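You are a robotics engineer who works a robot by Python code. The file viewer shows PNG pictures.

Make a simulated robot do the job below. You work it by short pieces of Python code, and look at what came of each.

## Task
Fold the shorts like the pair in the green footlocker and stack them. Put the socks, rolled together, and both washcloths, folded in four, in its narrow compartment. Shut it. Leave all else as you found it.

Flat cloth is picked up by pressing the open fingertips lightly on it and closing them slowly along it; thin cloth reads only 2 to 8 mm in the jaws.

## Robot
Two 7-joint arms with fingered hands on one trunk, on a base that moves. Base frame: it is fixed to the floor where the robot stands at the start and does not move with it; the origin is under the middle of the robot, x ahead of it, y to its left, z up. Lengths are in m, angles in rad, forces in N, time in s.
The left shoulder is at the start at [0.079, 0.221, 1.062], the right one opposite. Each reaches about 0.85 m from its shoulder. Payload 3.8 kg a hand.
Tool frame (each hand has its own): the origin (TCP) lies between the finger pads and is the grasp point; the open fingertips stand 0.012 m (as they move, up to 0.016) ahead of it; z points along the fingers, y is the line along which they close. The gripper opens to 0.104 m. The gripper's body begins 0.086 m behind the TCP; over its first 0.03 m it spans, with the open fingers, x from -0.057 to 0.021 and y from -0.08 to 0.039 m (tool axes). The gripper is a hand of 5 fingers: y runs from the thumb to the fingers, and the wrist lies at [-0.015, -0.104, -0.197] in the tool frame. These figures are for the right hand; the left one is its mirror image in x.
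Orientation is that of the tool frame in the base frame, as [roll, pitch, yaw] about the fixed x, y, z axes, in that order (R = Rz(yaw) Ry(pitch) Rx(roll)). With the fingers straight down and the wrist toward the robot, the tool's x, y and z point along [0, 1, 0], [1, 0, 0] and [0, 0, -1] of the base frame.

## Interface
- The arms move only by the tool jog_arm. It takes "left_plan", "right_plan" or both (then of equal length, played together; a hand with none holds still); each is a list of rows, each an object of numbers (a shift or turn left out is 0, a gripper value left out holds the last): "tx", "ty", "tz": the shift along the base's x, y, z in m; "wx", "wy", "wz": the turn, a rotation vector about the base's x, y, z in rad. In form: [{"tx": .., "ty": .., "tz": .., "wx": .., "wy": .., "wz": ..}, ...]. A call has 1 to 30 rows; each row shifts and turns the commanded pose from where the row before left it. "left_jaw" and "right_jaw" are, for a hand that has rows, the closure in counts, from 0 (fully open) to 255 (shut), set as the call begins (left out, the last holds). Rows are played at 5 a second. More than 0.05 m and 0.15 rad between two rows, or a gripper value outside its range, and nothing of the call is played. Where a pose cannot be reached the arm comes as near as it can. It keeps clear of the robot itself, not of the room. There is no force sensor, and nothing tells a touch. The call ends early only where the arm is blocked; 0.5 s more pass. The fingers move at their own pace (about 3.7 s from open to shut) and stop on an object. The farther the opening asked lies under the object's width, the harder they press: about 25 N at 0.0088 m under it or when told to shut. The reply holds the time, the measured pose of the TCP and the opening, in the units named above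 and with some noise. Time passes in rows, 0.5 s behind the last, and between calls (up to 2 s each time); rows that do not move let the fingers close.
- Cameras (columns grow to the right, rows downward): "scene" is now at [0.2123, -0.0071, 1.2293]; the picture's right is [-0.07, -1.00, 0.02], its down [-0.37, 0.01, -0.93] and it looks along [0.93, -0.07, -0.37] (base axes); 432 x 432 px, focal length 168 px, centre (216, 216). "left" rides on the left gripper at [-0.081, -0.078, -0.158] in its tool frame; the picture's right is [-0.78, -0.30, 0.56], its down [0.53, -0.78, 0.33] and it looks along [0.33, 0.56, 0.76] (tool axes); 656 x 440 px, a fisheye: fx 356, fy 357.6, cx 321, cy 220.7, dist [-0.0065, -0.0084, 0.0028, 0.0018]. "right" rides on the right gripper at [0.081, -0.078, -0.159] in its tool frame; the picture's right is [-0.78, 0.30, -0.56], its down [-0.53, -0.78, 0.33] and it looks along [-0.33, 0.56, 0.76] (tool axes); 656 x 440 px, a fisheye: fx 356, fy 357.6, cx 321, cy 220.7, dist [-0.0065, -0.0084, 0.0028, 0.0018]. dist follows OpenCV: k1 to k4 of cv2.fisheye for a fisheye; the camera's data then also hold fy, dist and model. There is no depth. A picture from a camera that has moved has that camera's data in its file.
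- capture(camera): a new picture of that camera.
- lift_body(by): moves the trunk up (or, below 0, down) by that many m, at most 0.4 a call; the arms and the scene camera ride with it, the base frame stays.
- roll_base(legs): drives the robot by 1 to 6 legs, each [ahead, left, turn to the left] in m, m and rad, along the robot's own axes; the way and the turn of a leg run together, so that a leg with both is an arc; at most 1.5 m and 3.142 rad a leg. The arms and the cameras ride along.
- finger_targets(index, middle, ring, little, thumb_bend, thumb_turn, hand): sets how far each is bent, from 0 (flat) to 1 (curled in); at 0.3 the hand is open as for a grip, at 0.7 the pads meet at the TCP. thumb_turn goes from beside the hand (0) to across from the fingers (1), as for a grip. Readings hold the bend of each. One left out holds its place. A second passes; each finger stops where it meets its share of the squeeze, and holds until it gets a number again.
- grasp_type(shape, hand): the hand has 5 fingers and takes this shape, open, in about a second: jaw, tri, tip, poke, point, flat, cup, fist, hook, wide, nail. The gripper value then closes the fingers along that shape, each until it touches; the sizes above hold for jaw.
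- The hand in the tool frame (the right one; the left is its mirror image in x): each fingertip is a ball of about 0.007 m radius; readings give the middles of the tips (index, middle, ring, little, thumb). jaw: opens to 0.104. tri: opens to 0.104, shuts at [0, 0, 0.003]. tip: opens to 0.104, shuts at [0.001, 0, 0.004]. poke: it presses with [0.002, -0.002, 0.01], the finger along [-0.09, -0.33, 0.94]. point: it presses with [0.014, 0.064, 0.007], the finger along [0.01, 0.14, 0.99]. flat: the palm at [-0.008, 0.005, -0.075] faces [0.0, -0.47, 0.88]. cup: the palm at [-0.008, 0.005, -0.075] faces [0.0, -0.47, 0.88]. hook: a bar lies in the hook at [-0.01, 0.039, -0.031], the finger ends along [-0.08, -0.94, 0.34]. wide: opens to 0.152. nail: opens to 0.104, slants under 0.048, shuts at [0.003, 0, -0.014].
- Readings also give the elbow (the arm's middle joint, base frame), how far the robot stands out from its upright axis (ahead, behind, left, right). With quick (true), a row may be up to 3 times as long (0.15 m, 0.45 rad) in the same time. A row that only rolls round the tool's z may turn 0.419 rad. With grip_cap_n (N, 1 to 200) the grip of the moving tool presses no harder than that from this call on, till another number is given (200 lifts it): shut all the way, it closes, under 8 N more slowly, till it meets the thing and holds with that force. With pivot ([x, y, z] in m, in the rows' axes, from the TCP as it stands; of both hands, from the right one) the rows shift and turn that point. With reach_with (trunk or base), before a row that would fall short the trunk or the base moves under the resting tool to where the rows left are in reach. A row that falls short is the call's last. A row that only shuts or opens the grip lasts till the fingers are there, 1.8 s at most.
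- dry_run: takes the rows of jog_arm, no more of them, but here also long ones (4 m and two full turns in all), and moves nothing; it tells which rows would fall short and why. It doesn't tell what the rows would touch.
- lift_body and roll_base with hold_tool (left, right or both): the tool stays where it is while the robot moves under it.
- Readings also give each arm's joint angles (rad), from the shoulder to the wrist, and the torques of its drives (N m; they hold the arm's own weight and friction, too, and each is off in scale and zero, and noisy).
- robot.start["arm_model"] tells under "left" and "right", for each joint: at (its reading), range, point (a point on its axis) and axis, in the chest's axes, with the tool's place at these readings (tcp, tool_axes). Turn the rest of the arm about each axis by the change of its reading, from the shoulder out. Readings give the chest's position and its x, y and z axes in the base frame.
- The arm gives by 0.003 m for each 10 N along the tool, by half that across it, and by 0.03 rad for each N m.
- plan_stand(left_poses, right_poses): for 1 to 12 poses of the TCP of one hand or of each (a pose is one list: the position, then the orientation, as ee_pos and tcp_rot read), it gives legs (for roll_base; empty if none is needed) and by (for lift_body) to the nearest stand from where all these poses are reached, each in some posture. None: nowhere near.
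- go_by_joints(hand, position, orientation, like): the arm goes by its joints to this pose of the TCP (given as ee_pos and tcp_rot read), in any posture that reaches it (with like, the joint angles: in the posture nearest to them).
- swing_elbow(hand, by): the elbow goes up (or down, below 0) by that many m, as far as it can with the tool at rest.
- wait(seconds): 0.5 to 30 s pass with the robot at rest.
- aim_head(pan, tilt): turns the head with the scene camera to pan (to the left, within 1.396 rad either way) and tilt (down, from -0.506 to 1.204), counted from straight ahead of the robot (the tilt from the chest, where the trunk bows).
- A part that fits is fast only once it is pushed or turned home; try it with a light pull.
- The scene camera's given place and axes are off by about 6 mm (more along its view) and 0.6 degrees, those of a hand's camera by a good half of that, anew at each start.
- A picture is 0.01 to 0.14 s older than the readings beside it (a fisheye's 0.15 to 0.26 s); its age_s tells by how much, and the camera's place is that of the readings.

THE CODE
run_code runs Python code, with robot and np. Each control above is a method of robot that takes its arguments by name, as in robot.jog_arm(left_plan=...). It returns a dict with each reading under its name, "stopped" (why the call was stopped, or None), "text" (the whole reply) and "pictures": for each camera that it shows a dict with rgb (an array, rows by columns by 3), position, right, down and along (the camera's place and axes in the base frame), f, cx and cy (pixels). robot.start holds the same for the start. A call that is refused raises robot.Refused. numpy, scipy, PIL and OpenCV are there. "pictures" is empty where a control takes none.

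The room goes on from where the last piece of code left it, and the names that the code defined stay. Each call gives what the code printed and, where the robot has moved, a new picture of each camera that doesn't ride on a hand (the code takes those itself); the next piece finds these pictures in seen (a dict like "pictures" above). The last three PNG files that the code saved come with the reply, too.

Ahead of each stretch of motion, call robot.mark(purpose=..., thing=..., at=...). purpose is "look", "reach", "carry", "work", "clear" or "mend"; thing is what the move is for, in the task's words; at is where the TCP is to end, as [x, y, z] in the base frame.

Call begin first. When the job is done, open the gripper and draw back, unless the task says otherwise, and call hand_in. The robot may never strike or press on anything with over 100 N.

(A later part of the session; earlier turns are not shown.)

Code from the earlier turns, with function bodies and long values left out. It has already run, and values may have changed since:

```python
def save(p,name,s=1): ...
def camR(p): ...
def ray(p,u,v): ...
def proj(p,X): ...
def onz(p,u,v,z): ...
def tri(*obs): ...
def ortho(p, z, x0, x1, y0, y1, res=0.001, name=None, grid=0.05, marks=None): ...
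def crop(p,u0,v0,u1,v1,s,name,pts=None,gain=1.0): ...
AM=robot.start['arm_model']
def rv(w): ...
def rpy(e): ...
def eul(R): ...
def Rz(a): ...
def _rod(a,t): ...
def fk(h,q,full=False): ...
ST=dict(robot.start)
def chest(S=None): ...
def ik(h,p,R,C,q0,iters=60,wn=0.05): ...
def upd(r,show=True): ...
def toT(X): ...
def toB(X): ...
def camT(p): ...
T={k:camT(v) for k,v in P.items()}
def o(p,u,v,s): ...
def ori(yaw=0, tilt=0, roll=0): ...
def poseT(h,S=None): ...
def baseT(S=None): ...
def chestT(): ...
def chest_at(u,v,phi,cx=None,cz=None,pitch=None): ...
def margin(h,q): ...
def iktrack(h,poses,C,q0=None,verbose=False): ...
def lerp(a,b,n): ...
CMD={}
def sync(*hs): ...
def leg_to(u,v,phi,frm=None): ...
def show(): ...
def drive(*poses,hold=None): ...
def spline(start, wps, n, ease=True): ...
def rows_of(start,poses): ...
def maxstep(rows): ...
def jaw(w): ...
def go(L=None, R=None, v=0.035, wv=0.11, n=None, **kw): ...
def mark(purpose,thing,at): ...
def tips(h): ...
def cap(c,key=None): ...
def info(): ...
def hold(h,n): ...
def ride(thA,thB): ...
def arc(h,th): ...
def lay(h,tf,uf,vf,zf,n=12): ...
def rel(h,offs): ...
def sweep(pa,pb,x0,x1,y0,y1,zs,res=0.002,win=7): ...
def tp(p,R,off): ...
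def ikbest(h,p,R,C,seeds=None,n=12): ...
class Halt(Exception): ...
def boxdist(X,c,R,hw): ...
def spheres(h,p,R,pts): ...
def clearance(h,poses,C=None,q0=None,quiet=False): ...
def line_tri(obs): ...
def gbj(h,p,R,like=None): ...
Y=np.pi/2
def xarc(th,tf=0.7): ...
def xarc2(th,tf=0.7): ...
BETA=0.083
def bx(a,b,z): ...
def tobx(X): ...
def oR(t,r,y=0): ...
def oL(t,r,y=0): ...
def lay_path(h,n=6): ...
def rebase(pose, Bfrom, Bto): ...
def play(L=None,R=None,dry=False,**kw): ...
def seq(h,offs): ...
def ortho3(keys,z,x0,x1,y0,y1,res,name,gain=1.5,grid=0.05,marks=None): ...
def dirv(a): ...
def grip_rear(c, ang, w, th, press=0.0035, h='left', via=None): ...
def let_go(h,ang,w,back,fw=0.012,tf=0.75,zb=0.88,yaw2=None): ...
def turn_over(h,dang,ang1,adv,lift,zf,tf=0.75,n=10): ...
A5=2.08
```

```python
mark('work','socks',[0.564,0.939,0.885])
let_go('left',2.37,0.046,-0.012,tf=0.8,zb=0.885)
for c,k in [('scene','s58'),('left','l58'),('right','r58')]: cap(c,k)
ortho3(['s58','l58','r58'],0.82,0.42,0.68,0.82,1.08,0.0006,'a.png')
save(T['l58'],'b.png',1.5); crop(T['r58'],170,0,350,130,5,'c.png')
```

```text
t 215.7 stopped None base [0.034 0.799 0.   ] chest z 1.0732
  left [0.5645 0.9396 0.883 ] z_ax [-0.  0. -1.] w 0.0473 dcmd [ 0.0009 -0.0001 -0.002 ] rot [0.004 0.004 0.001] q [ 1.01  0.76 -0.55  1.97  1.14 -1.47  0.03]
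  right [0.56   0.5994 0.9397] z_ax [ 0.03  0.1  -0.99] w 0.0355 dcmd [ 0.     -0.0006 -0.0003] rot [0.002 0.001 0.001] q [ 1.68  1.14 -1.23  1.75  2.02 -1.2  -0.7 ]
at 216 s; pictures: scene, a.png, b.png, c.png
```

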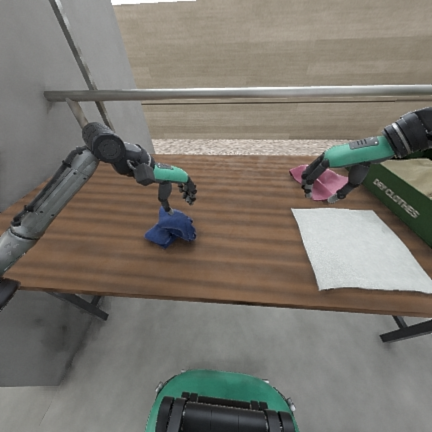

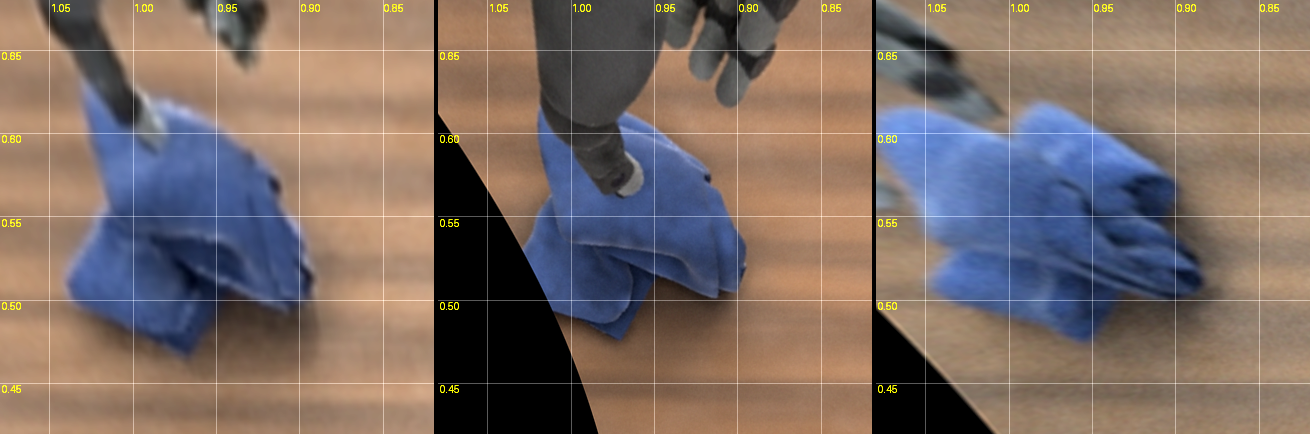

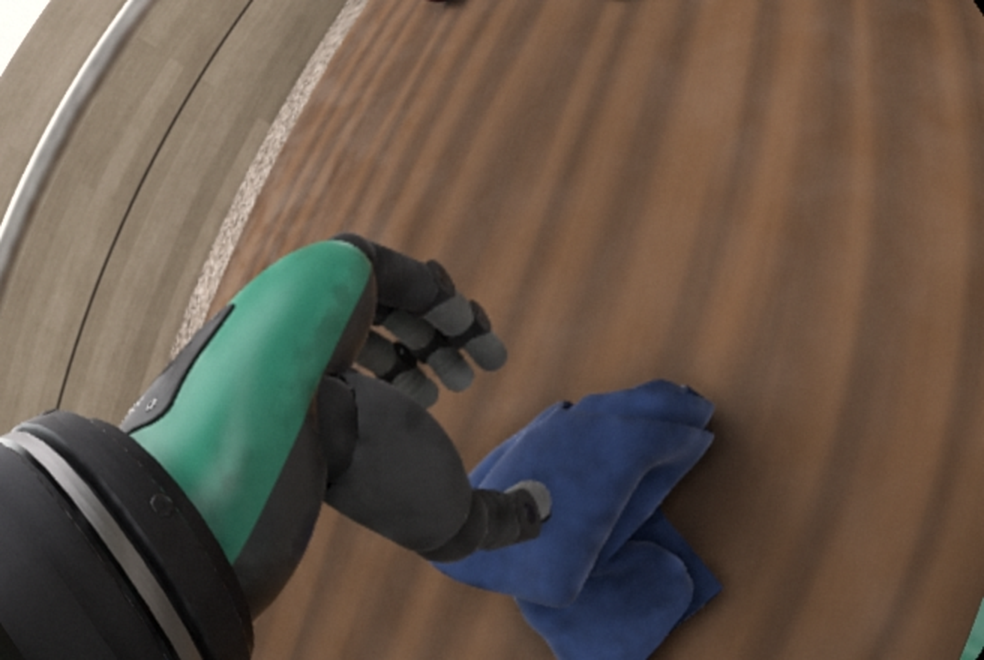

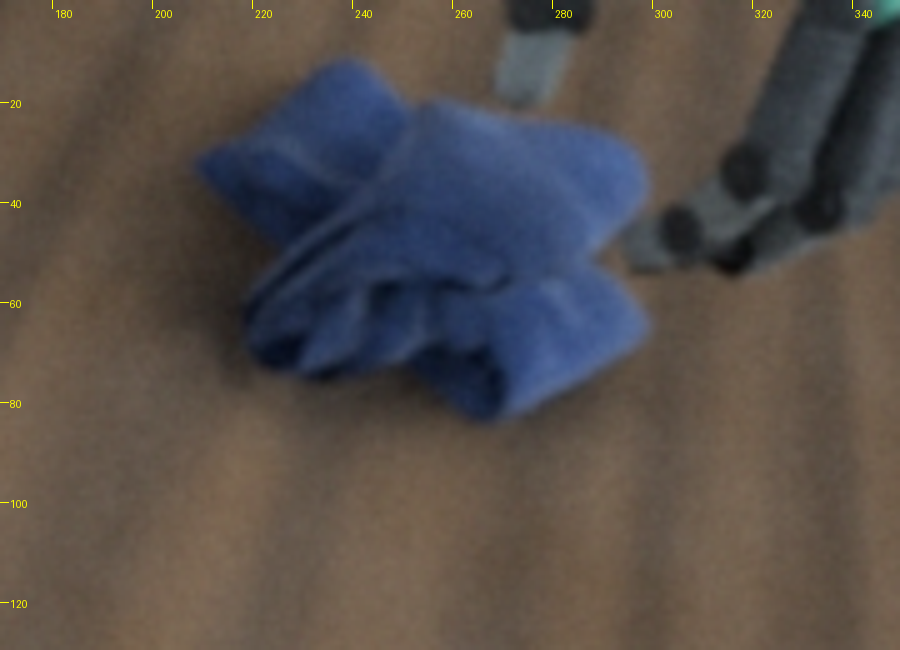

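```python
crop(T['l58'],270,220,510,440,4,'a.png',gain=2.0)
crop(T['s58'],135,195,215,260,12,'b.png',gain=2.0)
crop(T['r58'],195,0,315,100,9,'c.png',gain=1.8)
print(T['l58']['position'],T['r58']['position'],T['s58']['position'])
```

```text
[0.45408382 0.93700428 1.04326387] [0.45413938 0.53616473 1.09103457] [0.22736888 0.80675211 1.1929    ]
at 216 s; pictures: a.png, b.png, c.png
```

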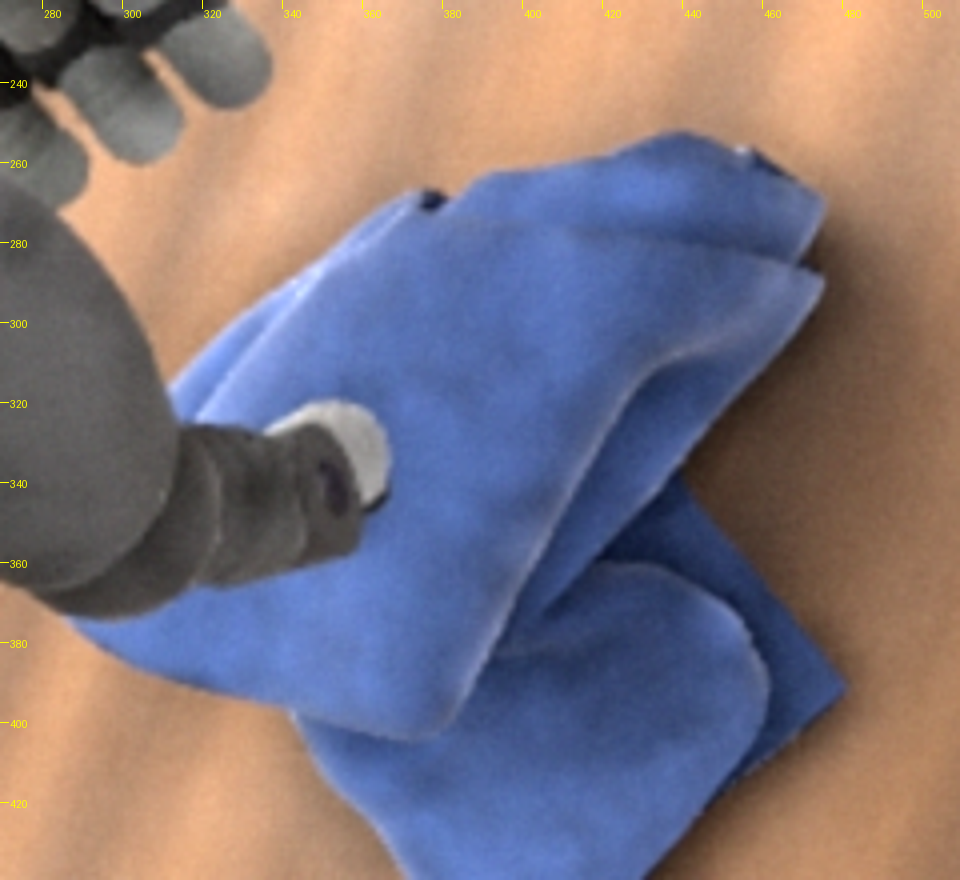

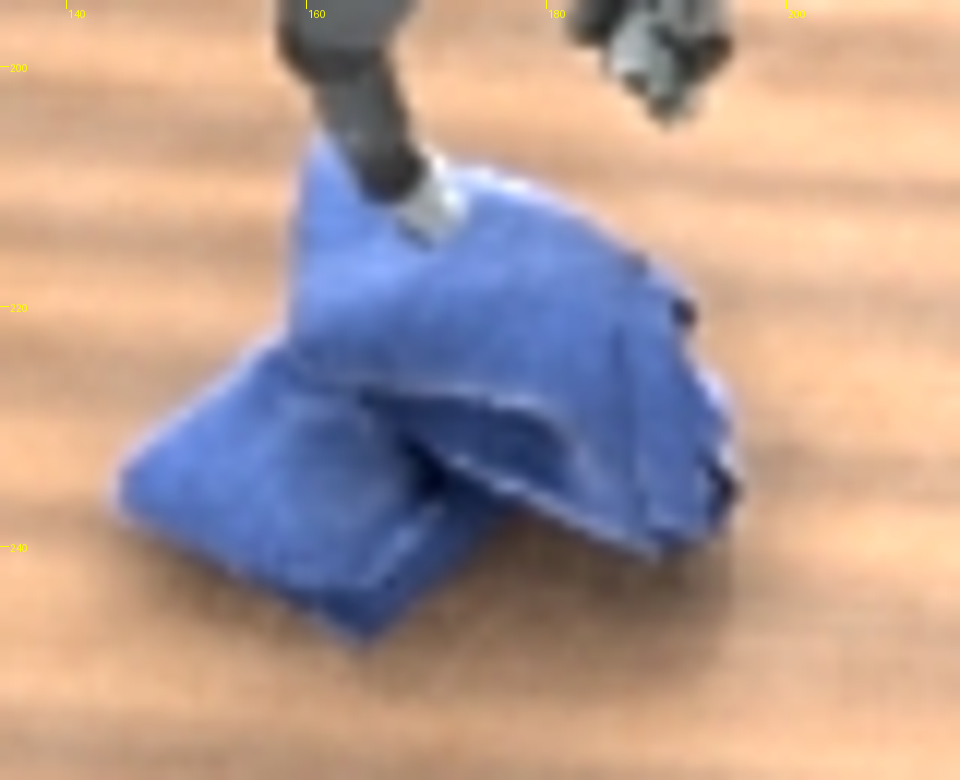

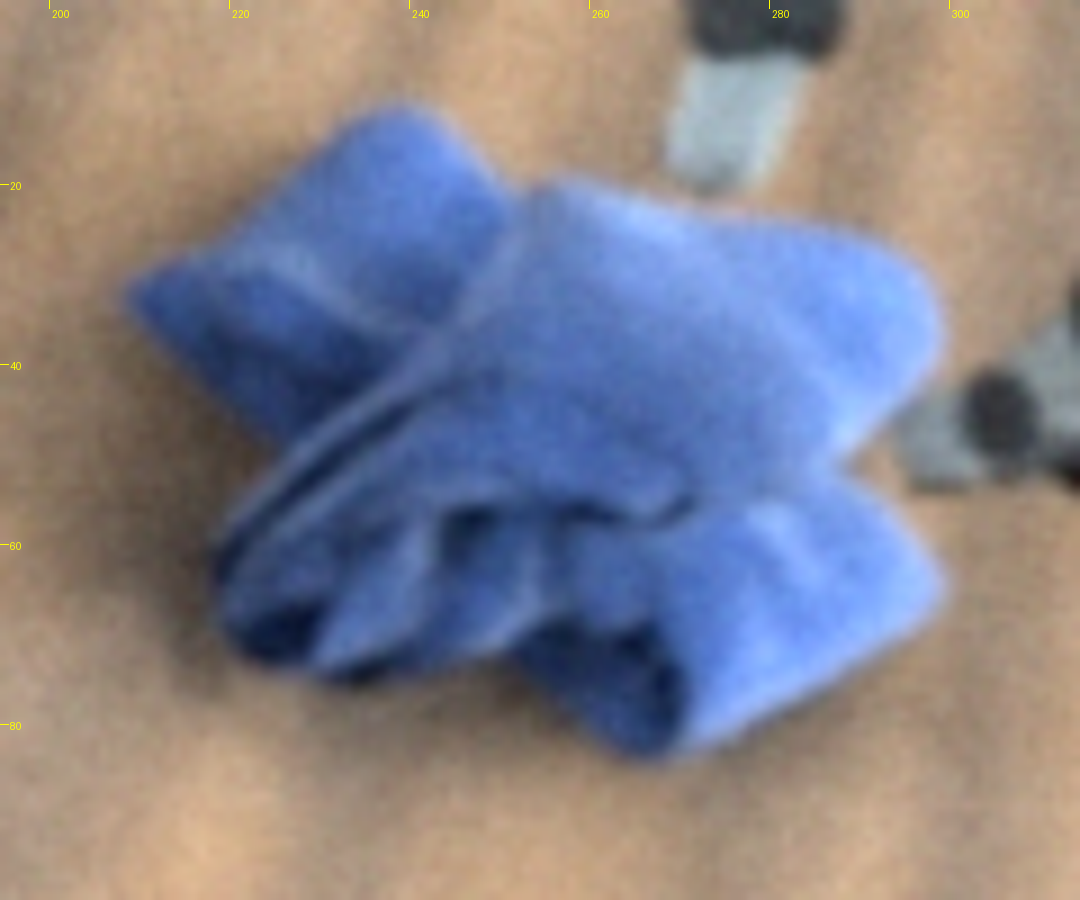

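```python
l,s_,r=T['l58'],T['s58'],T['r58']
P={'A':[(l,475,291),(s_,190,240.5),(r,219,62)],'B':[(l,475,271),(r,221,70)],'C':[(l,378,404),(s_,159,225),(r,256,20)],'D':[(s_,161,206),(r,298,35)],'E':[(l,377,269),(r,268,80),(s_,191,220)],'F':[(l,481,391),(s_,165,248),(r,208,32)],'G':[(s_,144,235),(r,239,12)],'H':[(l,440,252),(r,253,68)],'I':[(l,435,310),(s_,181,229),(r,247,42)]}
for k,v in P.items(): print(k,tri(*v))
print(onz(r,299,64,0.812),onz(l,284,372,0.85))
```

```text
A (array([0.5032, 0.9113, 0.8112]), [0.0017, 0.0029, 0.0016])
B (array([0.5086, 0.9003, 0.8109]), [0.0008, 0.0008])
C (array([0.5277, 0.9976, 0.8434]), [0.0002, 0.0017, 0.0016])
D (array([0.598 , 1.0123, 0.8478]), [0.0009, 0.0009])
E (array([0.5753, 0.918 , 0.8154]), [0.0011, 0.0015, 0.0007])
F (array([0.4759, 0.973 , 0.8077]), [0.0017, 0.001, 0.0008])
G (array([0.5053, 1.0396, 0.8217]), [0.0006, 0.0006])
H (array([0.5356, 0.8975, 0.8337]), [0.0073, 0.0073])
I (array([0.5198, 0.9333, 0.8414]), [0.003, 0.0025, 0.0054])
[0.62280574 0.99508531 0.812     ] [0.59664677 1.00746812 0.85      ]
at 216 s; pictures: none, as the robot has not moved
```

```python
ang=2.62; d=dirv(ang); yaw=ang-np.pi
w=0.06; th=0.014; c=np.array([0.598,0.945,0]); tilt=-np.arctan(th/(w+0.014))
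p=c+d*(w/2-0.004)-ori(yaw=yaw)[:,0]*0.006; p[2]=0.8155
b=(p+d*w*0.38,ori(yaw=yaw,tilt=tilt*0.7))
keep=CMD['left']; CMD['left']=b; to=turn_over('left',2.55,2.6,0.055,0.04,0.842,tf=0.75,n=10); CMD['left']=keep
ps=lerp(keep,(p,ori(yaw=yaw,tilt=tilt)),4)+[b]+to
for B in [(0.034,0.799,0),(0.034,0.70,0),(0.0,0.70,0),(0.034,0.62,0)]:
    print(B); w_,res=clearance('left',ps,chest_at(*B)); print(res[-1][3][3].round(2),[round(x[1],3) for x in res])
print(to[-1][0])
```

```text
(0.034, 0.799, 0)
left near: {'table': (0.055, 'knuckles')} ikerr 0.000 margin 0.09 qend [ 0.86  1.66 -1.21  2.38 -1.13 -0.39  2.39]
[0.12 1.31 1.07] [np.float64(0.0), np.float64(0.0), np.float64(0.0), np.float64(0.0), np.float64(0.0), np.float64(0.0), np.float64(0.0), np.float64(0.0), np.float64(0.0), np.float64(0.0), np.float64(0.0), np.float64(0.0), np.float64(0.0), np.float64(0.0), np.float64(0.0)]
(0.034, 0.7, 0)
left near: {'table': (0.055, 'knuckles')} ikerr 0.000 margin 0.06 qend [ 2.42  2.09 -2.51  2.21  2.46 -0.25 -1.4 ]
[0.02 1.18 0.97] [np.float64(0.0), np.float64(0.0), np.float64(0.0), np.float64(0.0), np.float64(0.0), np.float64(0.0), np.float64(0.0), np.float64(0.0), np.float64(0.0), np.float64(0.0), np.float64(0.0), np.float64(0.0), np.float64(0.0), np.float64(0.0), np.float64(0.0)]
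(0.0, 0.7, 0)
left near: {'table': (0.055, 'knuckles')} ikerr 0.002 margin 0.00 qend [ 2.46  1.91 -2.57  2.12  2.86 -0.18 -1.7 ]
[0.03 1.2  0.99] [np.float64(0.0), np.float64(0.0), np.float64(0.0), np.float64(0.0), np.float64(0.0), np.float64(0.0), np.float64(0.0), np.float64(0.0), np.float64(0.0), np.float64(0.0), np.float64(0.0), np.float64(0.0), np.float64(0.0), np.float64(0.0), np.float64(0.002)]
(0.034, 0.62, 0)
left near: {'table': (0.055, 'knuckles')} ikerr 0.000 margin 0.02 qend [ 2.28  2.05 -2.33  2.    2.84 -0.47 -1.7 ]
[0.01 1.11 0.99] [np.float64(0.0), np.float64(0.0), np.float64(0.0), np.float64(0.0), np.float64(0.0), np.float64(0.0), np.float64(0.0), np.float64(0.0), np.float64(0.0), np.float64(0.0), np.float64(0.0), np.float64(0.0), np.float64(0.0), np.float64(0.0), np.float64(0.0)]
[0.50704658 0.99478561 0.842     ]
at 216 s; pictures: none, as the robot has not moved
```

```python
for a1,tf in [(2.6,0.75),(2.5,0.75),(2.45,0.7),(2.5,0.6)]:
    CMD['left']=b; to=turn_over('left',2.55,a1,0.055,0.04,0.842,tf=tf,n=10); CMD['left']=keep
    ps=lerp(keep,(p,ori(yaw=yaw,tilt=tilt)),4)+[b]+to
    print(a1,tf,robot.dry_run(left_plan=rows_of(keep,ps))['text'][:400])
    for B in [(0.034,0.799,0),(-0.06,0.76,0),(0.034,0.76,-0.3),(0.034,0.7,0.3)]:
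        w_,res=clearance('left',ps,chest_at(*B))
```

```text
2.6 0.75 every row is in reach
left fingertips at the last pose, as now bent (base frame): [[0.346, 1.054, 0.858], [0.353, 1.07, 0.86], [0.356, 1.087, 0.861], [0.355, 1.102, 0.871], [0.306, 1.076, 0.818]]
left near: {'table': (0.055, 'knuckles')} ikerr 0.000 margin 0.09 qend [ 0.86  1.66 -1.21  2.38 -1.13 -0.39  2.39]
left near: {'table': (0.055, 'knuckles')} ikerr 0.000 margin 0.45 qend [ 0.25  1.29 -0.33  2.03  1.18 -0.03 -0.01]
left near: {'table': (0.055, 'knuckles')} ikerr 0.000 margin 0.02 qend [-0.45  0.1   0.85  2.42  1.6  -0.86 -0.94]
left near: {'table': (0.055, 'knuckles')} ikerr 0.000 margin 0.44 qend [ 0.33  0.99 -0.3   2.04  1.78 -0.4  -0.82]
2.5 0.75 every row is in reach
left fingertips at the last pose, as now bent (base frame): [[0.345, 1.052, 0.858], [0.353, 1.067, 0.86], [0.358, 1.084, 0.861], [0.358, 1.099, 0.871], [0.307, 1.078, 0.818]]
left near: {'table': (0.055, 'knuckles')} ikerr 0.000 margin 0.14 qend [ 1.44  1.65 -1.75  2.32 -1.53 -0.26  2.76]
left near: {'table': (0.055, 'knuckles')} ikerr 0.000 margin 0.51 qend [ 0.16  1.02 -0.07  1.96  1.83 -0.37 -0.84]
left near: {'table': (0.055, 'knuckles')} ikerr 0.000 margin 0.06 qend [-0.39  0.14  0.88  2.35  1.68 -0.98 -0.99]
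left near: {'table': (0.055, 'knuckles')} ikerr 0.000 margin 0.50 qend [ 0.35  0.88 -0.23  1.96  1.87 -0.6  -0.97]
2.45 0.7 every row is in reach
left fingertips at the last pose, as now bent (base frame): [[0.345, 1.051, 0.857], [0.353, 1.065, 0.858], [0.359, 1.081, 0.86], [0.361, 1.097, 0.871], [0.307, 1.079, 0.819]]
left near: {'table': (0.055, 'knuckles')} ikerr 0.000 margin 0.16 qend [ 2.1   1.69 -2.33  2.3   1.17  0.1   0.04]
left near: {'table': (0.055, 'knuckles')} ikerr 0.000 margin 0.54 qend [ 0.22  1.02 -0.08  1.93  1.81 -0.47 -0.82]
left near: {'table': (0.055, 'knuckles')} ikerr 0.000 margin 0.08 qend [-0.38  0.19  0.89  2.33  1.66 -1.04 -0.95]
left near: {'table': (0.055, 'knuckles')} ikerr 0.000 margin 0.53 qend [ 0.41  0.89 -0.26  1.93  1.85 -0.68 -0.94]
2.5 0.6 every row is in reach
left fingertips at the last pose, as now bent (base frame): [[0.347, 1.051, 0.854], [0.355, 1.066, 0.856], [0.36, 1.082, 0.858], [0.362, 1.097, 0.869], [0.304, 1.079, 0.821]]
left near: {'table': (0.055, 'knuckles')} ikerr 0.000 margin 0.14 qend [ 1.22  1.65 -1.43  2.35 -0.44 -0.11  1.76]
left near: {'table': (0.055, 'knuckles')} ikerr 0.000 margin 0.52 qend [ 0.32  1.19 -0.24  1.98  1.61 -0.38 -0.47]
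left near: {'table': (0.055, 'knuckles')} ikerr 0.000 margin 0.06 qend [-0.41  0.25  0.89  2.4   1.52 -1.02 -0.77]
left near: {'table': (0.055, 'knuckles')} ikerr 0.000 margin 0.51 qend [ 0.49  0.99 -0.36  1.98  1.7  -0.62 -0.7 ]
at 216 s; pictures: scene
```

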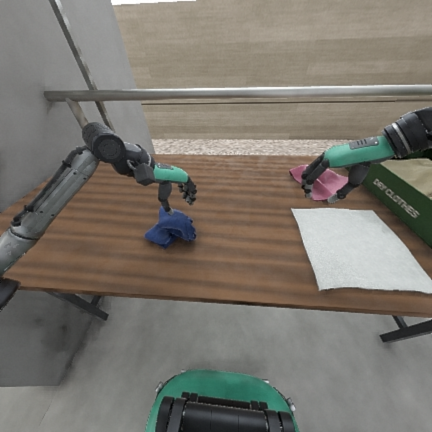

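```python
mark('work','socks',[0.507,0.995,0.842])
grip_rear([0.599,0.944],2.62,0.06,0.014)
cap('left','l59'); cap('right','r59')
crop(T['r59'],195,0,335,110,7,'a.png',gain=1.6); save(T['l59'],'b.png',1.5)
```

```text
left tq [8.47, 2.47, 1.97, 1.77, -0.32, -0.08, -0.01] bend [0.47, 0.48, 0.47, 0.47, 0.47, 1.0] tipz [0.8001 0.8016 0.8044 0.8166 0.8161]
  right tq [17.39, -0.4, 9.53, -1.06, 0.36, 0.98, 0.06] bend [0.56, 0.56, 0.56, 0.57, 0.56, 1.0] tipz [0.9321 0.9319 0.9346 0.9474 0.9267]
  left tq [7.51, 2.57, 1.51, 1.22, -0.47, 0.51, 0.0] bend [0.71, 0.72, 0.71, 0.72, 0.58, 1.0] tipz [0.8083 0.8085 0.8111 0.8251 0.8128]
  right tq [17.8, -0.15, 9.62, -0.9, 0.39, 0.88, 0.09] bend [0.56, 0.56, 0.56, 0.57, 0.56, 1.0] tipz [0.9322 0.932  0.9347 0.9475 0.9268]
at 221 s; pictures: scene, a.png, b.png
```

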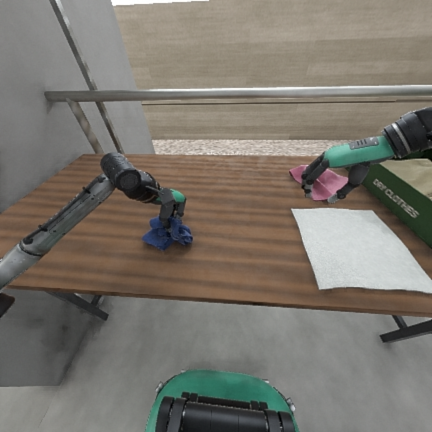

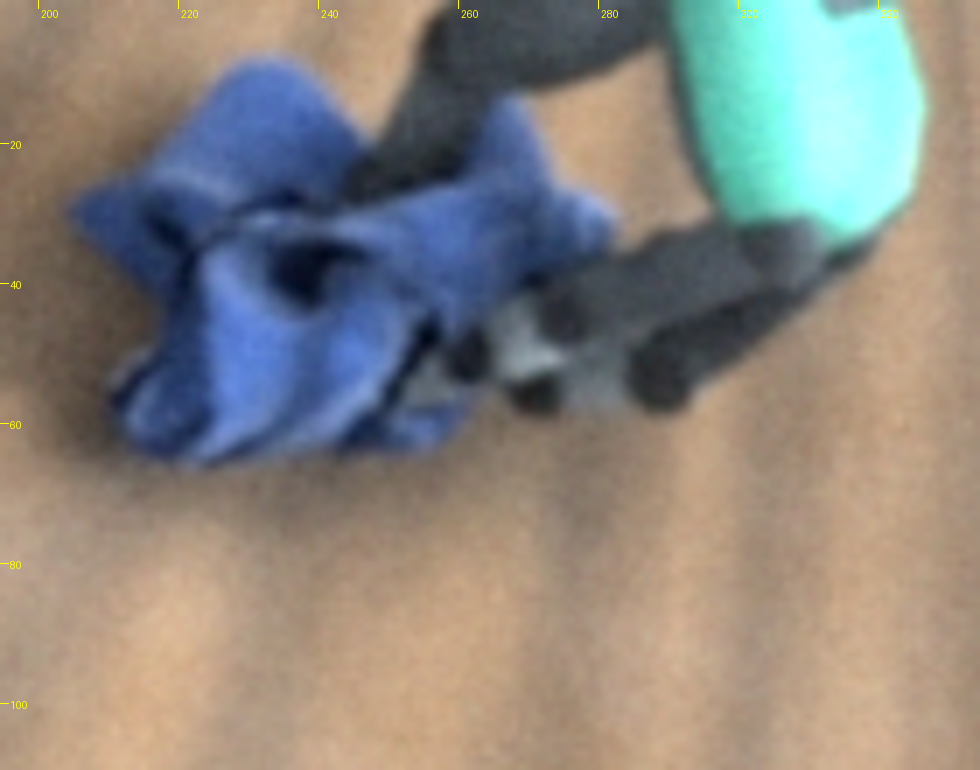

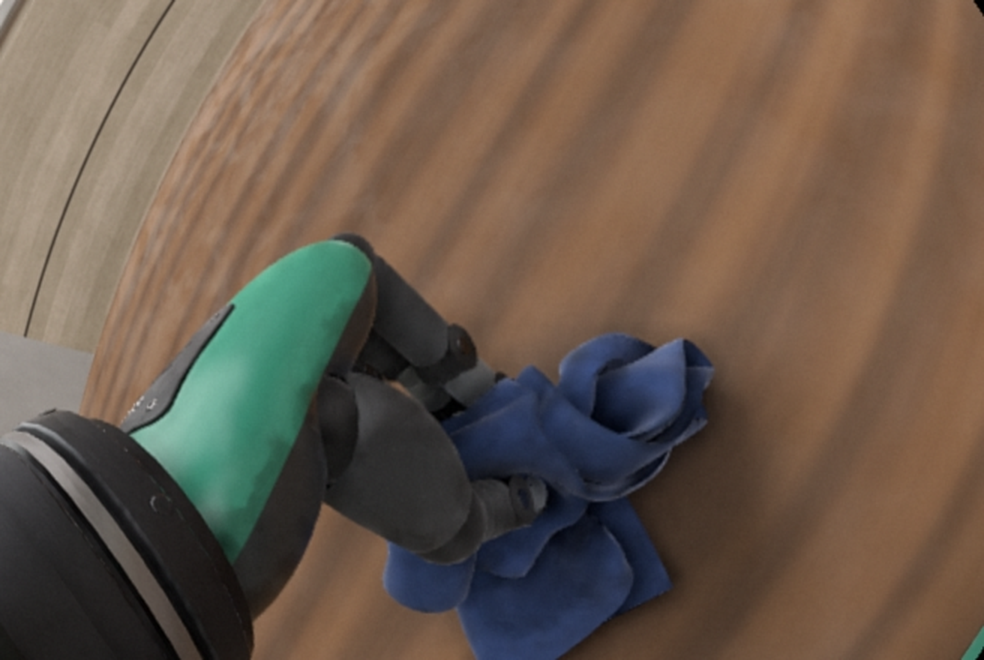

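```python
play(L=turn_over('left',2.5,2.5,0.062,0.04,0.842,tf=0.75,n=10))
cap('left','l60'); cap('right','r60'); cap('scene','s60')
crop(T['r60'],175,0,315,110,7,'a.png',gain=1.6); save(T['l60'],'b.png',1.5); crop(T['s60'],115,190,215,270,10,'c.png',gain=1.8)
```

```text
t 223.8 stopped None base [0.034 0.799 0.   ] chest z 1.0734
  left [0.5045 0.9996 0.8412] z_ax [ 0.54 -0.4  -0.74] w 0.0 dcmd [ 0.0005 -0.0006 -0.0008] rot [0.003 0.006 0.002] q [-0.43  1.08  0.29  2.32  1.64 -0.18 -0.65]
  right [0.5599 0.5993 0.9395] z_ax [ 0.03  0.1  -0.99] w 0.0355 dcmd [-0.0001 -0.0007 -0.0005] rot [0.002 0.001 0.001] q [ 1.68  1.14 -1.23  1.75  2.02 -1.2  -0.7 ]
at 224 s; pictures: scene, a.png, b.png, c.png
```

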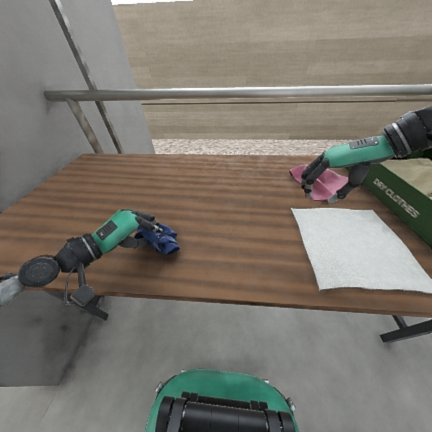

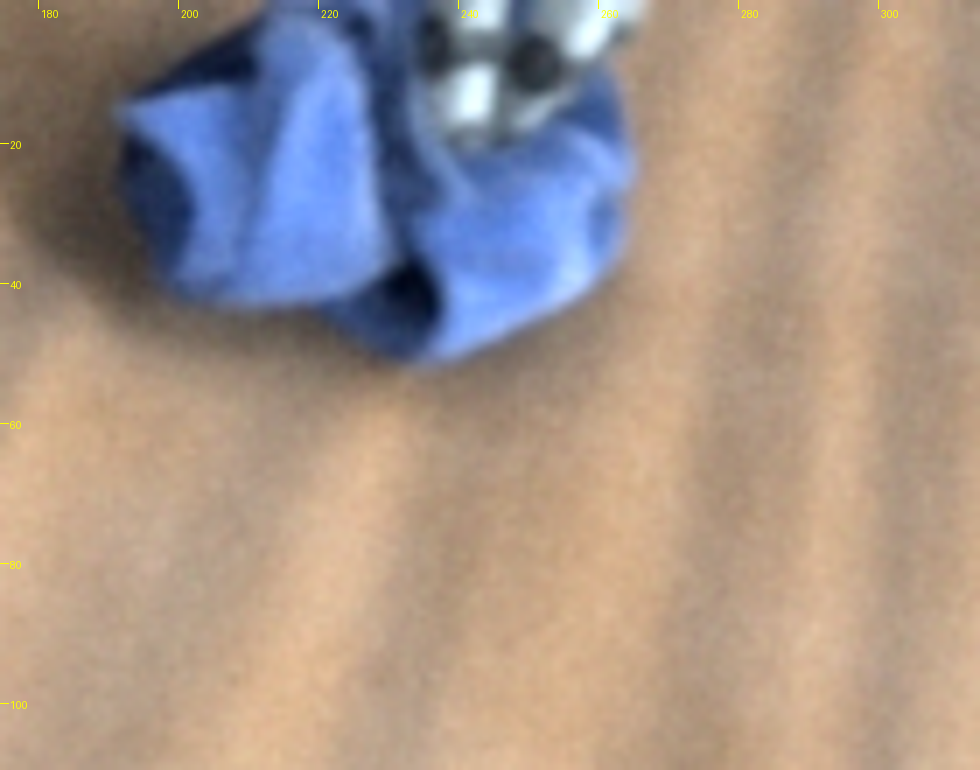

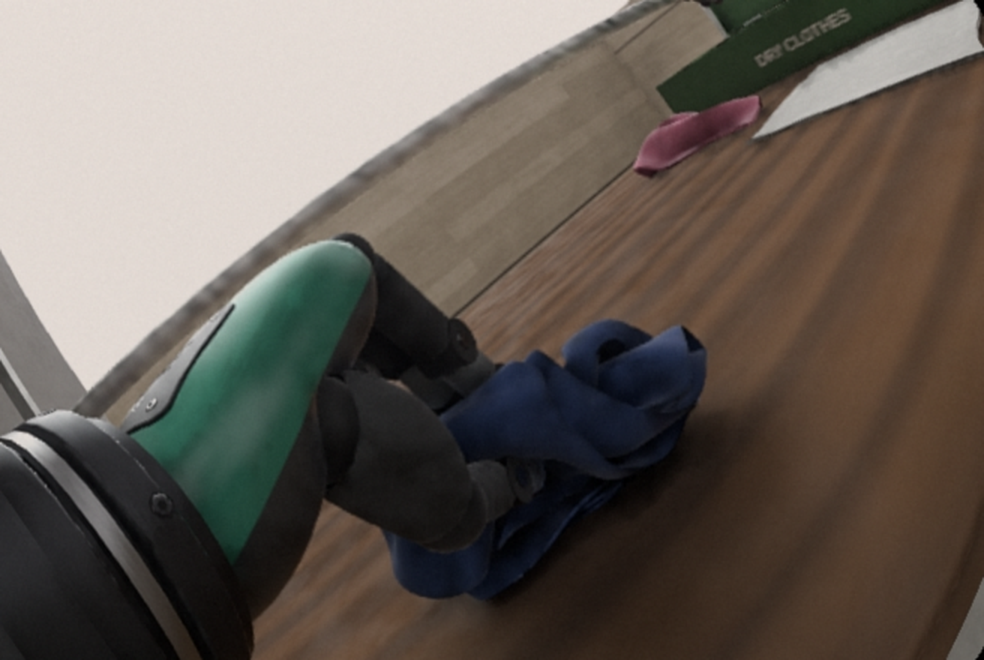

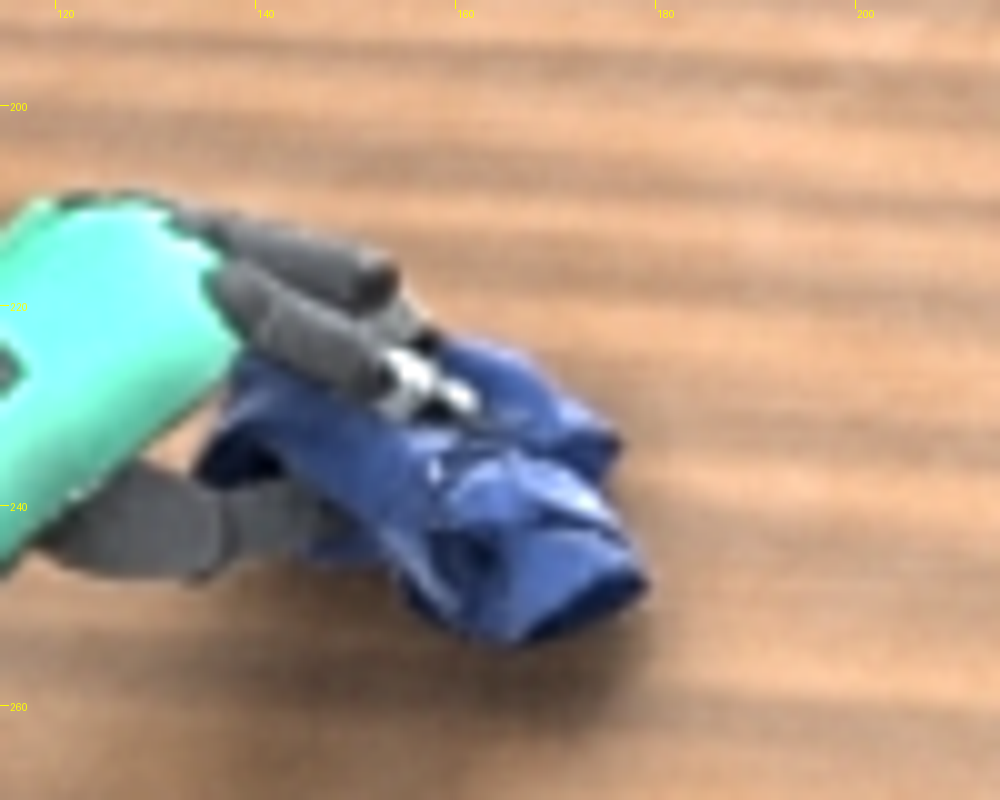

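```python
mark('work','socks',[0.51,0.995,0.89])
let_go('left',2.5,0.06,-0.008,tf=0.75,zb=0.89)
for c,k in [('scene','s61'),('left','l61'),('right','r61')]: cap(c,k)
ortho3(['s61','l61','r61'],0.825,0.38,0.64,0.86,1.12,0.0006,'a.png')
crop(T['l61'],250,190,530,440,3.5,'b.png',gain=2.0); crop(T['r61'],175,0,315,110,7,'c.png',gain=1.6)
```

```text
t 226.3 stopped None base [0.034 0.799 0.   ] chest z 1.0729
  left [0.511  0.9948 0.8891] z_ax [-0. -0. -1.] w 0.0605 dcmd [ 0.0005 -0.0006 -0.0009] rot [-0.003  0.002 -0.   ] q [-0.27  1.99  0.49  2.21  1.67 -0.68  0.26]
  right [0.5601 0.5997 0.9398] z_ax [ 0.03  0.1  -0.99] w 0.0355 dcmd [ 0.0001 -0.0003 -0.0002] rot [0.002 0.001 0.001] q [ 1.68  1.14 -1.23  1.75  2.02 -1.2  -0.7 ]
at 226 s; pictures: scene, a.png, b.png, c.png
```

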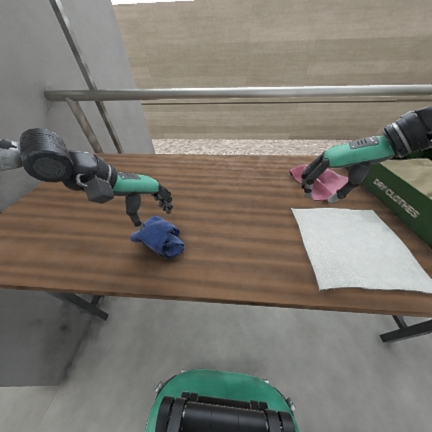

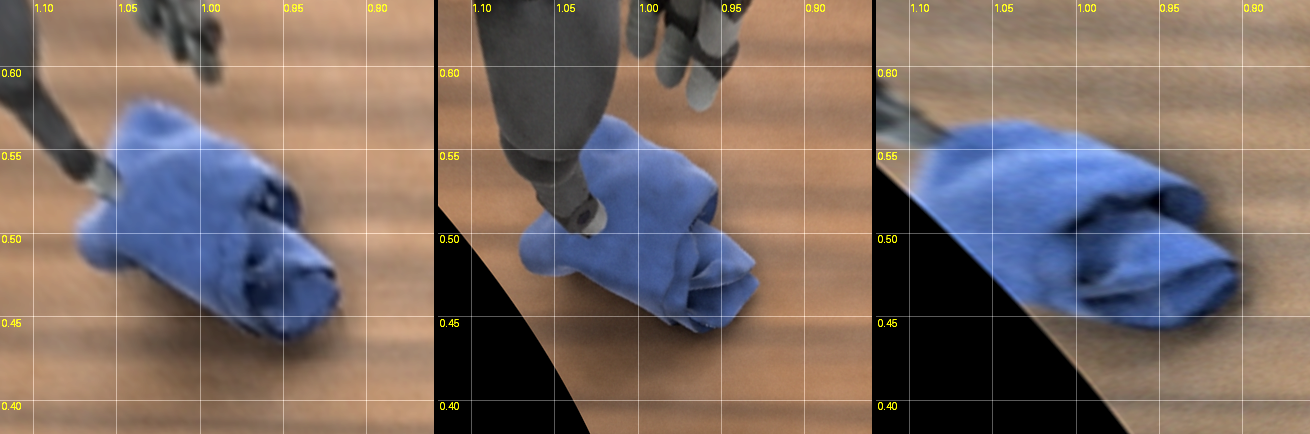

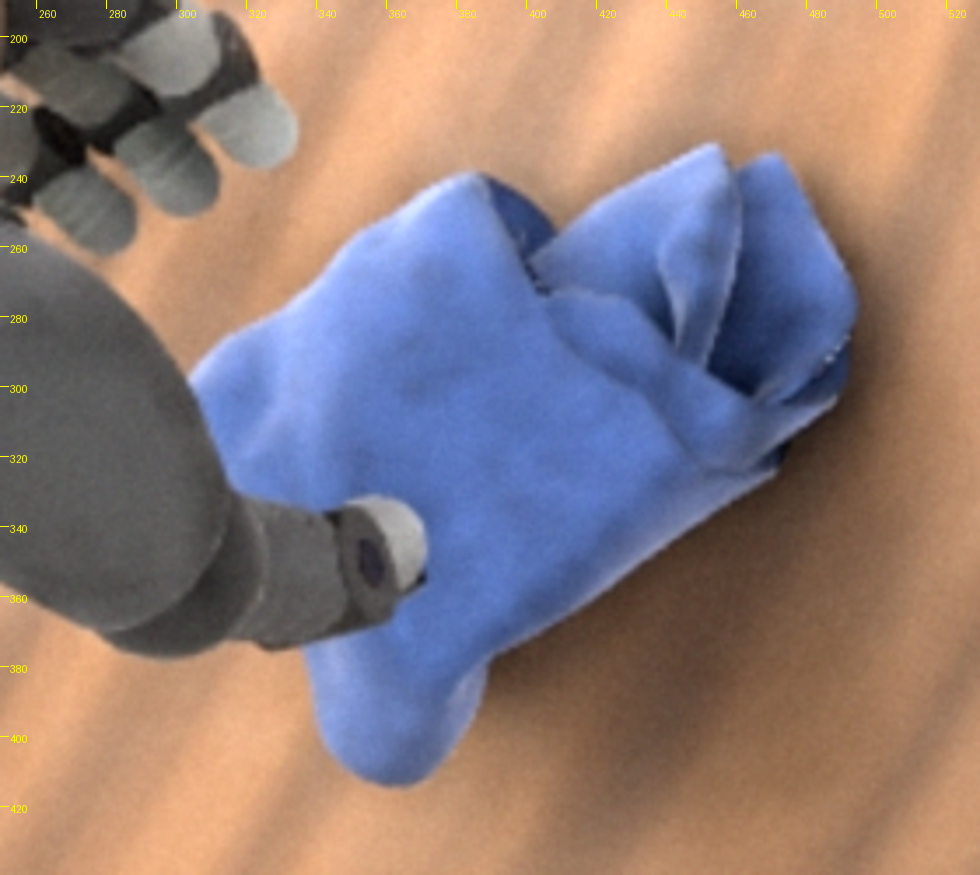

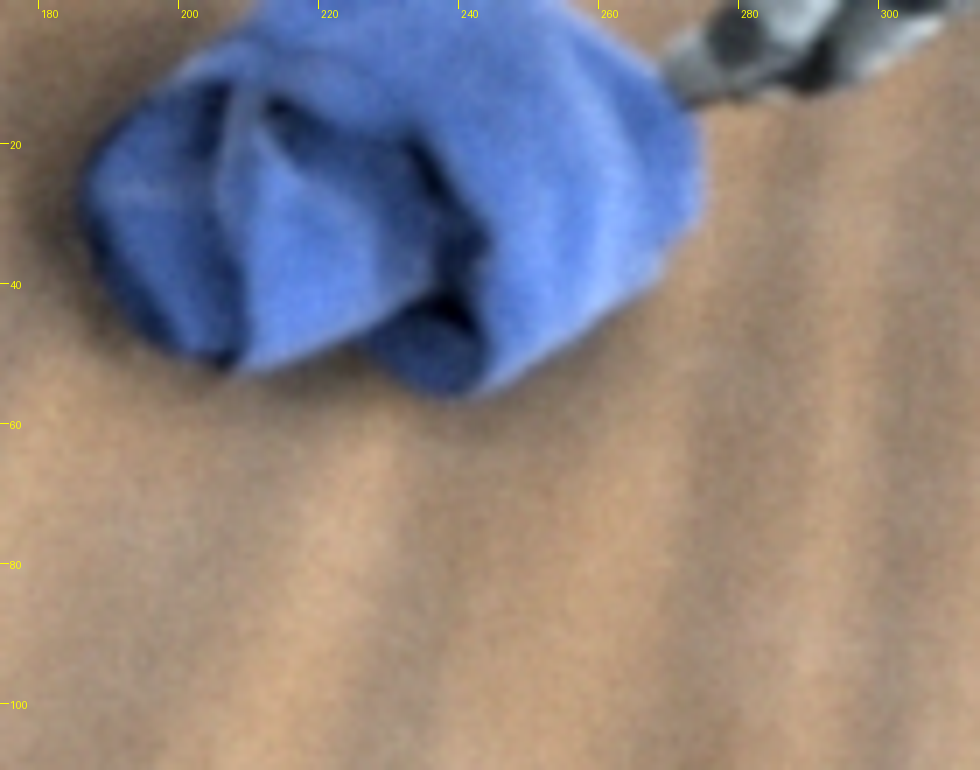

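```python
ortho3(['s61','r61'],0.802,0.34,0.98,0.24,0.70,0.001,'a.png',gain=1.1)
qn=[1.7,0.6,-1.4,1.4,1.2,-1.1,0.5]
place=(bx(-0.187,0.108,0.825),ori(yaw=-Y+BETA))
for B in [(-0.04,0.42,0),(-0.06,0.40,0),(-0.08,0.38,0),(-0.08,0.44,-0.15)]:
    C=chest_at(*B); print(B)
    for nm,h,ps in [('place','left',place),('farL','left',([0.645,0.575,0.81],ori())),('farR','right',([0.645,0.355,0.81],ori())),('endL','left',([0.41,0.575,0.83],ori(tilt=0.65))),('endR','right',([0.41,0.355,0.83],ori(tilt=0.65)))]:
        o_=ikbest(h,ps[0],ps[1],C,n=3)
        print('  ',nm,[(round(x[0],2),x[1].round(1).tolist()) for x in o_[:1]])
```

```text
(-0.04, 0.42, 0)
   place [(np.float64(0.25), [1.8, -0.2, -1.7, 0.8, -1.2, 0.9, 2.5])]
   farL [(np.float64(0.89), [1.6, 0.6, -1.4, 1.4, 0.9, -1.1, 0.9])]
   farR [(np.float64(0.82), [1.6, 0.4, -1.4, 1.3, 0.9, -1.2, 1.0])]
   endL []
   endR [(np.float64(0.05), [0.5, 0.7, -1.0, 2.5, -0.6, -1.4, 1.1])]
(-0.06, 0.4, 0)
   place [(np.float64(0.26), [1.8, -0.1, -1.7, 0.8, -1.1, 0.9, 2.4])]
   farL [(np.float64(0.94), [1.6, 0.6, -1.4, 1.3, 1.0, -1.1, 0.8])]
   farR [(np.float64(0.71), [1.6, 0.3, -1.4, 1.1, 0.9, -1.1, 0.9])]
   endL []
   endR [(np.float64(0.14), [0.6, 0.6, -1.1, 2.4, -0.6, -1.5, 1.2])]
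(-0.08, 0.38, 0)
   place [(np.float64(0.25), [1.8, -0.1, -1.7, 0.7, -1.0, 1.0, 2.3])]
   farL [(np.float64(0.98), [1.6, 0.6, -1.4, 1.2, 1.0, -1.0, 0.7])]
   farR [(np.float64(0.58), [1.7, 0.2, -1.5, 0.9, -2.2, 1.1, -2.2])]
   endL [(np.float64(0.02), [0.3, 1.2, -0.6, 2.5, -0.3, -1.1, 1.4])]
   endR [(np.float64(0.23), [0.6, 0.5, -1.0, 2.3, -0.6, -1.4, 1.1])]
(-0.08, 0.44, -0.15)
   place [(np.float64(0.33), [1.8, -0.1, -1.7, 0.7, -1.1, 0.9, 2.4])]
   farL [(np.float64(0.91), [1.6, 0.8, -1.4, 1.4, 0.9, -1.1, 0.9])]
   farR [(np.float64(0.44), [1.7, 0.0, -1.5, 0.8, -2.1, 1.0, -2.4])]
   endL []
   endR [(np.float64(0.23), [1.3, 0.7, -1.6, 2.3, -0.3, -1.5, 1.6])]
at 226 s; pictures: a.png
```

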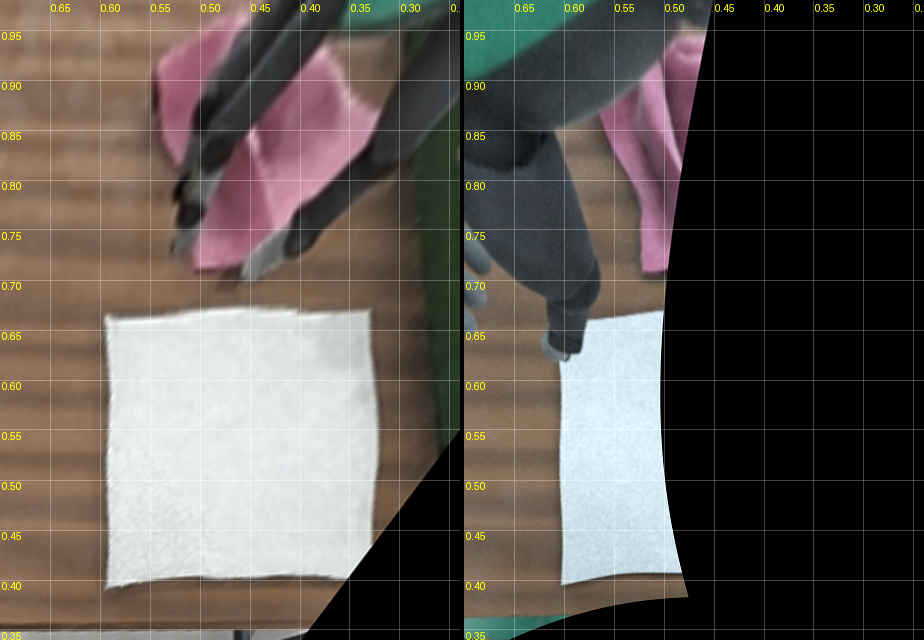

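```python
def best(h,p,R,C,seeds=None):
    o_=ikbest(h,p,R,C,seeds=seeds,n=3)
    return (round(float(o_[0][0]),2),o_[0][1].round(1).tolist()) if o_ else None
for B,dz in [((-0.13,0.46,0),0),((-0.12,0.42,0),0),((-0.04,0.42,0),0.12),((-0.06,0.40,0),0.08),((-0.10,0.36,0),0.0),((-0.11,0.42,-0.2),0.0)]:
    C=chest_at(*B); C=(C[0]+[0,0,dz],C[1]); print(B,dz)
    for nm,h,ps in [('place','left',place),('farL','left',([0.645,0.575,0.81],ori())),('farR','right',([0.645,0.355,0.81],ori())),('endL','left',([0.415,0.575,0.83],ori(tilt=0.6))),('endR','right',([0.415,0.355,0.83],ori(tilt=0.6)))]:
        print('  ',nm,best(h,ps[0],ps[1],C))
print(AM['left']['range'])
```

```text
(-0.13, 0.46, 0) 0
   place None
   farL (0.6, [1.7, 0.2, -1.4, 0.7, 1.0, -1.0, 0.6])
   farR (0.56, [1.7, 0.2, -1.4, 0.6, 1.0, -1.0, 0.6])
   endL (0.24, [1.1, 0.9, -1.3, 2.3, -0.2, -1.3, 1.5])
   endR (0.25, [1.3, 0.9, -1.5, 2.3, -0.1, -1.3, 1.6])
(-0.12, 0.42, 0) 0
   place None
   farL (0.75, [1.6, 0.3, -1.4, 0.8, 1.0, -1.0, 0.6])
   farR (0.51, [1.7, 0.1, -1.5, 0.7, -2.1, 1.0, -2.5])
   endL (0.17, [1.3, 1.1, -1.5, 2.3, -0.1, -1.2, 1.6])
   endR (0.28, [1.4, 0.8, -1.6, 2.2, -0.1, -1.5, 1.6])
(-0.04, 0.42, 0) 0.12
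   place (0.13, [1.5, -0.3, -1.7, 0.6, -1.2, 0.8, 2.3])
   farL (0.97, [1.4, 0.6, -1.5, 1.2, 0.8, -0.9, 0.9])
   farR (0.74, [1.4, 0.3, -1.5, 1.1, 0.7, -1.0, 1.0])
   endL (0.23, [0.1, 0.9, -0.8, 2.3, -0.7, -1.0, 1.5])
   endR (0.33, [0.3, 0.6, -1.0, 2.2, -0.8, -1.2, 1.3])
(-0.06, 0.4, 0) 0.08
   place (0.2, [1.6, -0.2, -1.6, 0.6, -1.2, 0.9, 2.3])
   farL (0.98, [1.5, 0.6, -1.4, 1.2, 0.9, -0.9, 0.8])
   farR (0.66, [1.5, 0.3, -1.5, 1.0, 0.8, -1.0, 1.0])
   endL (0.16, [0.2, 1.0, -0.7, 2.4, -0.6, -1.0, 1.4])
   endR (0.31, [0.4, 0.6, -1.0, 2.2, -0.7, -1.3, 1.2])
(-0.1, 0.36, 0) 0.0
   place (0.23, [1.8, -0.2, -1.7, 0.6, -0.9, 1.0, 2.2])
   farL (0.96, [1.6, 0.6, -1.4, 1.0, 1.1, -1.0, 0.6])
   farR (0.42, [1.7, 0.0, -1.5, 0.7, -2.1, 1.0, -2.3])
   endL (0.09, [1.2, 1.4, -1.5, 2.4, -0.2, -1.1, 1.6])
   endR (0.34, [1.4, 0.5, -1.6, 2.2, -0.1, -1.6, 1.6])
(-0.11, 0.42, -0.2) 0.0
   place (0.41, [1.8, 0.0, -1.8, 0.7, -1.0, 0.9, 2.4])
   farL (0.96, [1.6, 0.8, -1.4, 1.3, 1.0, -1.0, 0.8])
   farR None
   endL (0.0, [0.8, 1.4, -1.1, 2.5, -0.2, -1.3, 1.7])
   endR (0.41, [1.4, 0.5, -1.6, 2.1, -0.1, -1.4, 1.5])
[[-1.15192, 2.96706], [-0.40143, 2.56563], [-2.56563, 2.56563], [0.03491, 2.51327], [-2.86234, 2.86234], [-2.00713, 2.00713], [-3.00197, 3.00197]]
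at 226 s; pictures: none, as the robot has not moved
```

```python
yaw=2.62-np.pi; Rg=ori(yaw=yaw)
pg=np.array([0.5055,0.992,0.8155])
mark('reach','socks',pg)
hold=[(pg+[0,0,0.072],Rg)]
Lp=lerp(CMD['left'],hold[0],4)+spline(hold[0],[(pg,Rg)],6)
Rp=spline(CMD['right'],[(np.array([0.444,0.50,0.95]),ori(yaw=0.3,tilt=0.1))],10)
play(L=Lp,R=Rp,lw=0.104,rw=0.046); info()
cap('left','l62'); save(T['l62'],'a.png',1.5); cap('scene','s62'); crop(T['s62'],115,190,215,270,10,'c.png',gain=1.8)
```

```text
t 229.5 stopped None base [0.034 0.799 0.   ] chest z 1.0739
  left [0.5059 0.9915 0.8156] z_ax [ 0. -0. -1.] w 0.0981 dcmd [ 0.0004 -0.0005  0.0001] rot [-0.003 -0.     0.002] q [-0.44  2.06  0.42  2.26  1.19 -0.54  0.75]
  right [0.4447 0.4993 0.9493] z_ax [ 0.1   0.03 -0.99] w 0.0445 dcmd [ 0.0007 -0.0007 -0.0007] rot [ 0.004 -0.003  0.004] q [ 1.71  1.88 -1.21  2.45  1.57 -1.    0.34]
  left tq [8.34, 4.43, 5.36, -1.26, -0.39, 0.51, 0.11] bend [0.3, 0.3, 0.3, 0.33, 0.34, 0.97] tipz [0.8048 0.8048 0.8086 0.8268 0.8072]
  right tq [5.58, -0.81, 7.25, -2.42, -0.2, 1.2, 0.16] bend [0.52, 0.53, 0.52, 0.52, 0.53, 1.0] tipz [0.9414 0.9422 0.9443 0.958  0.9359]
at 230 s; pictures: scene, a.png, c.png
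```

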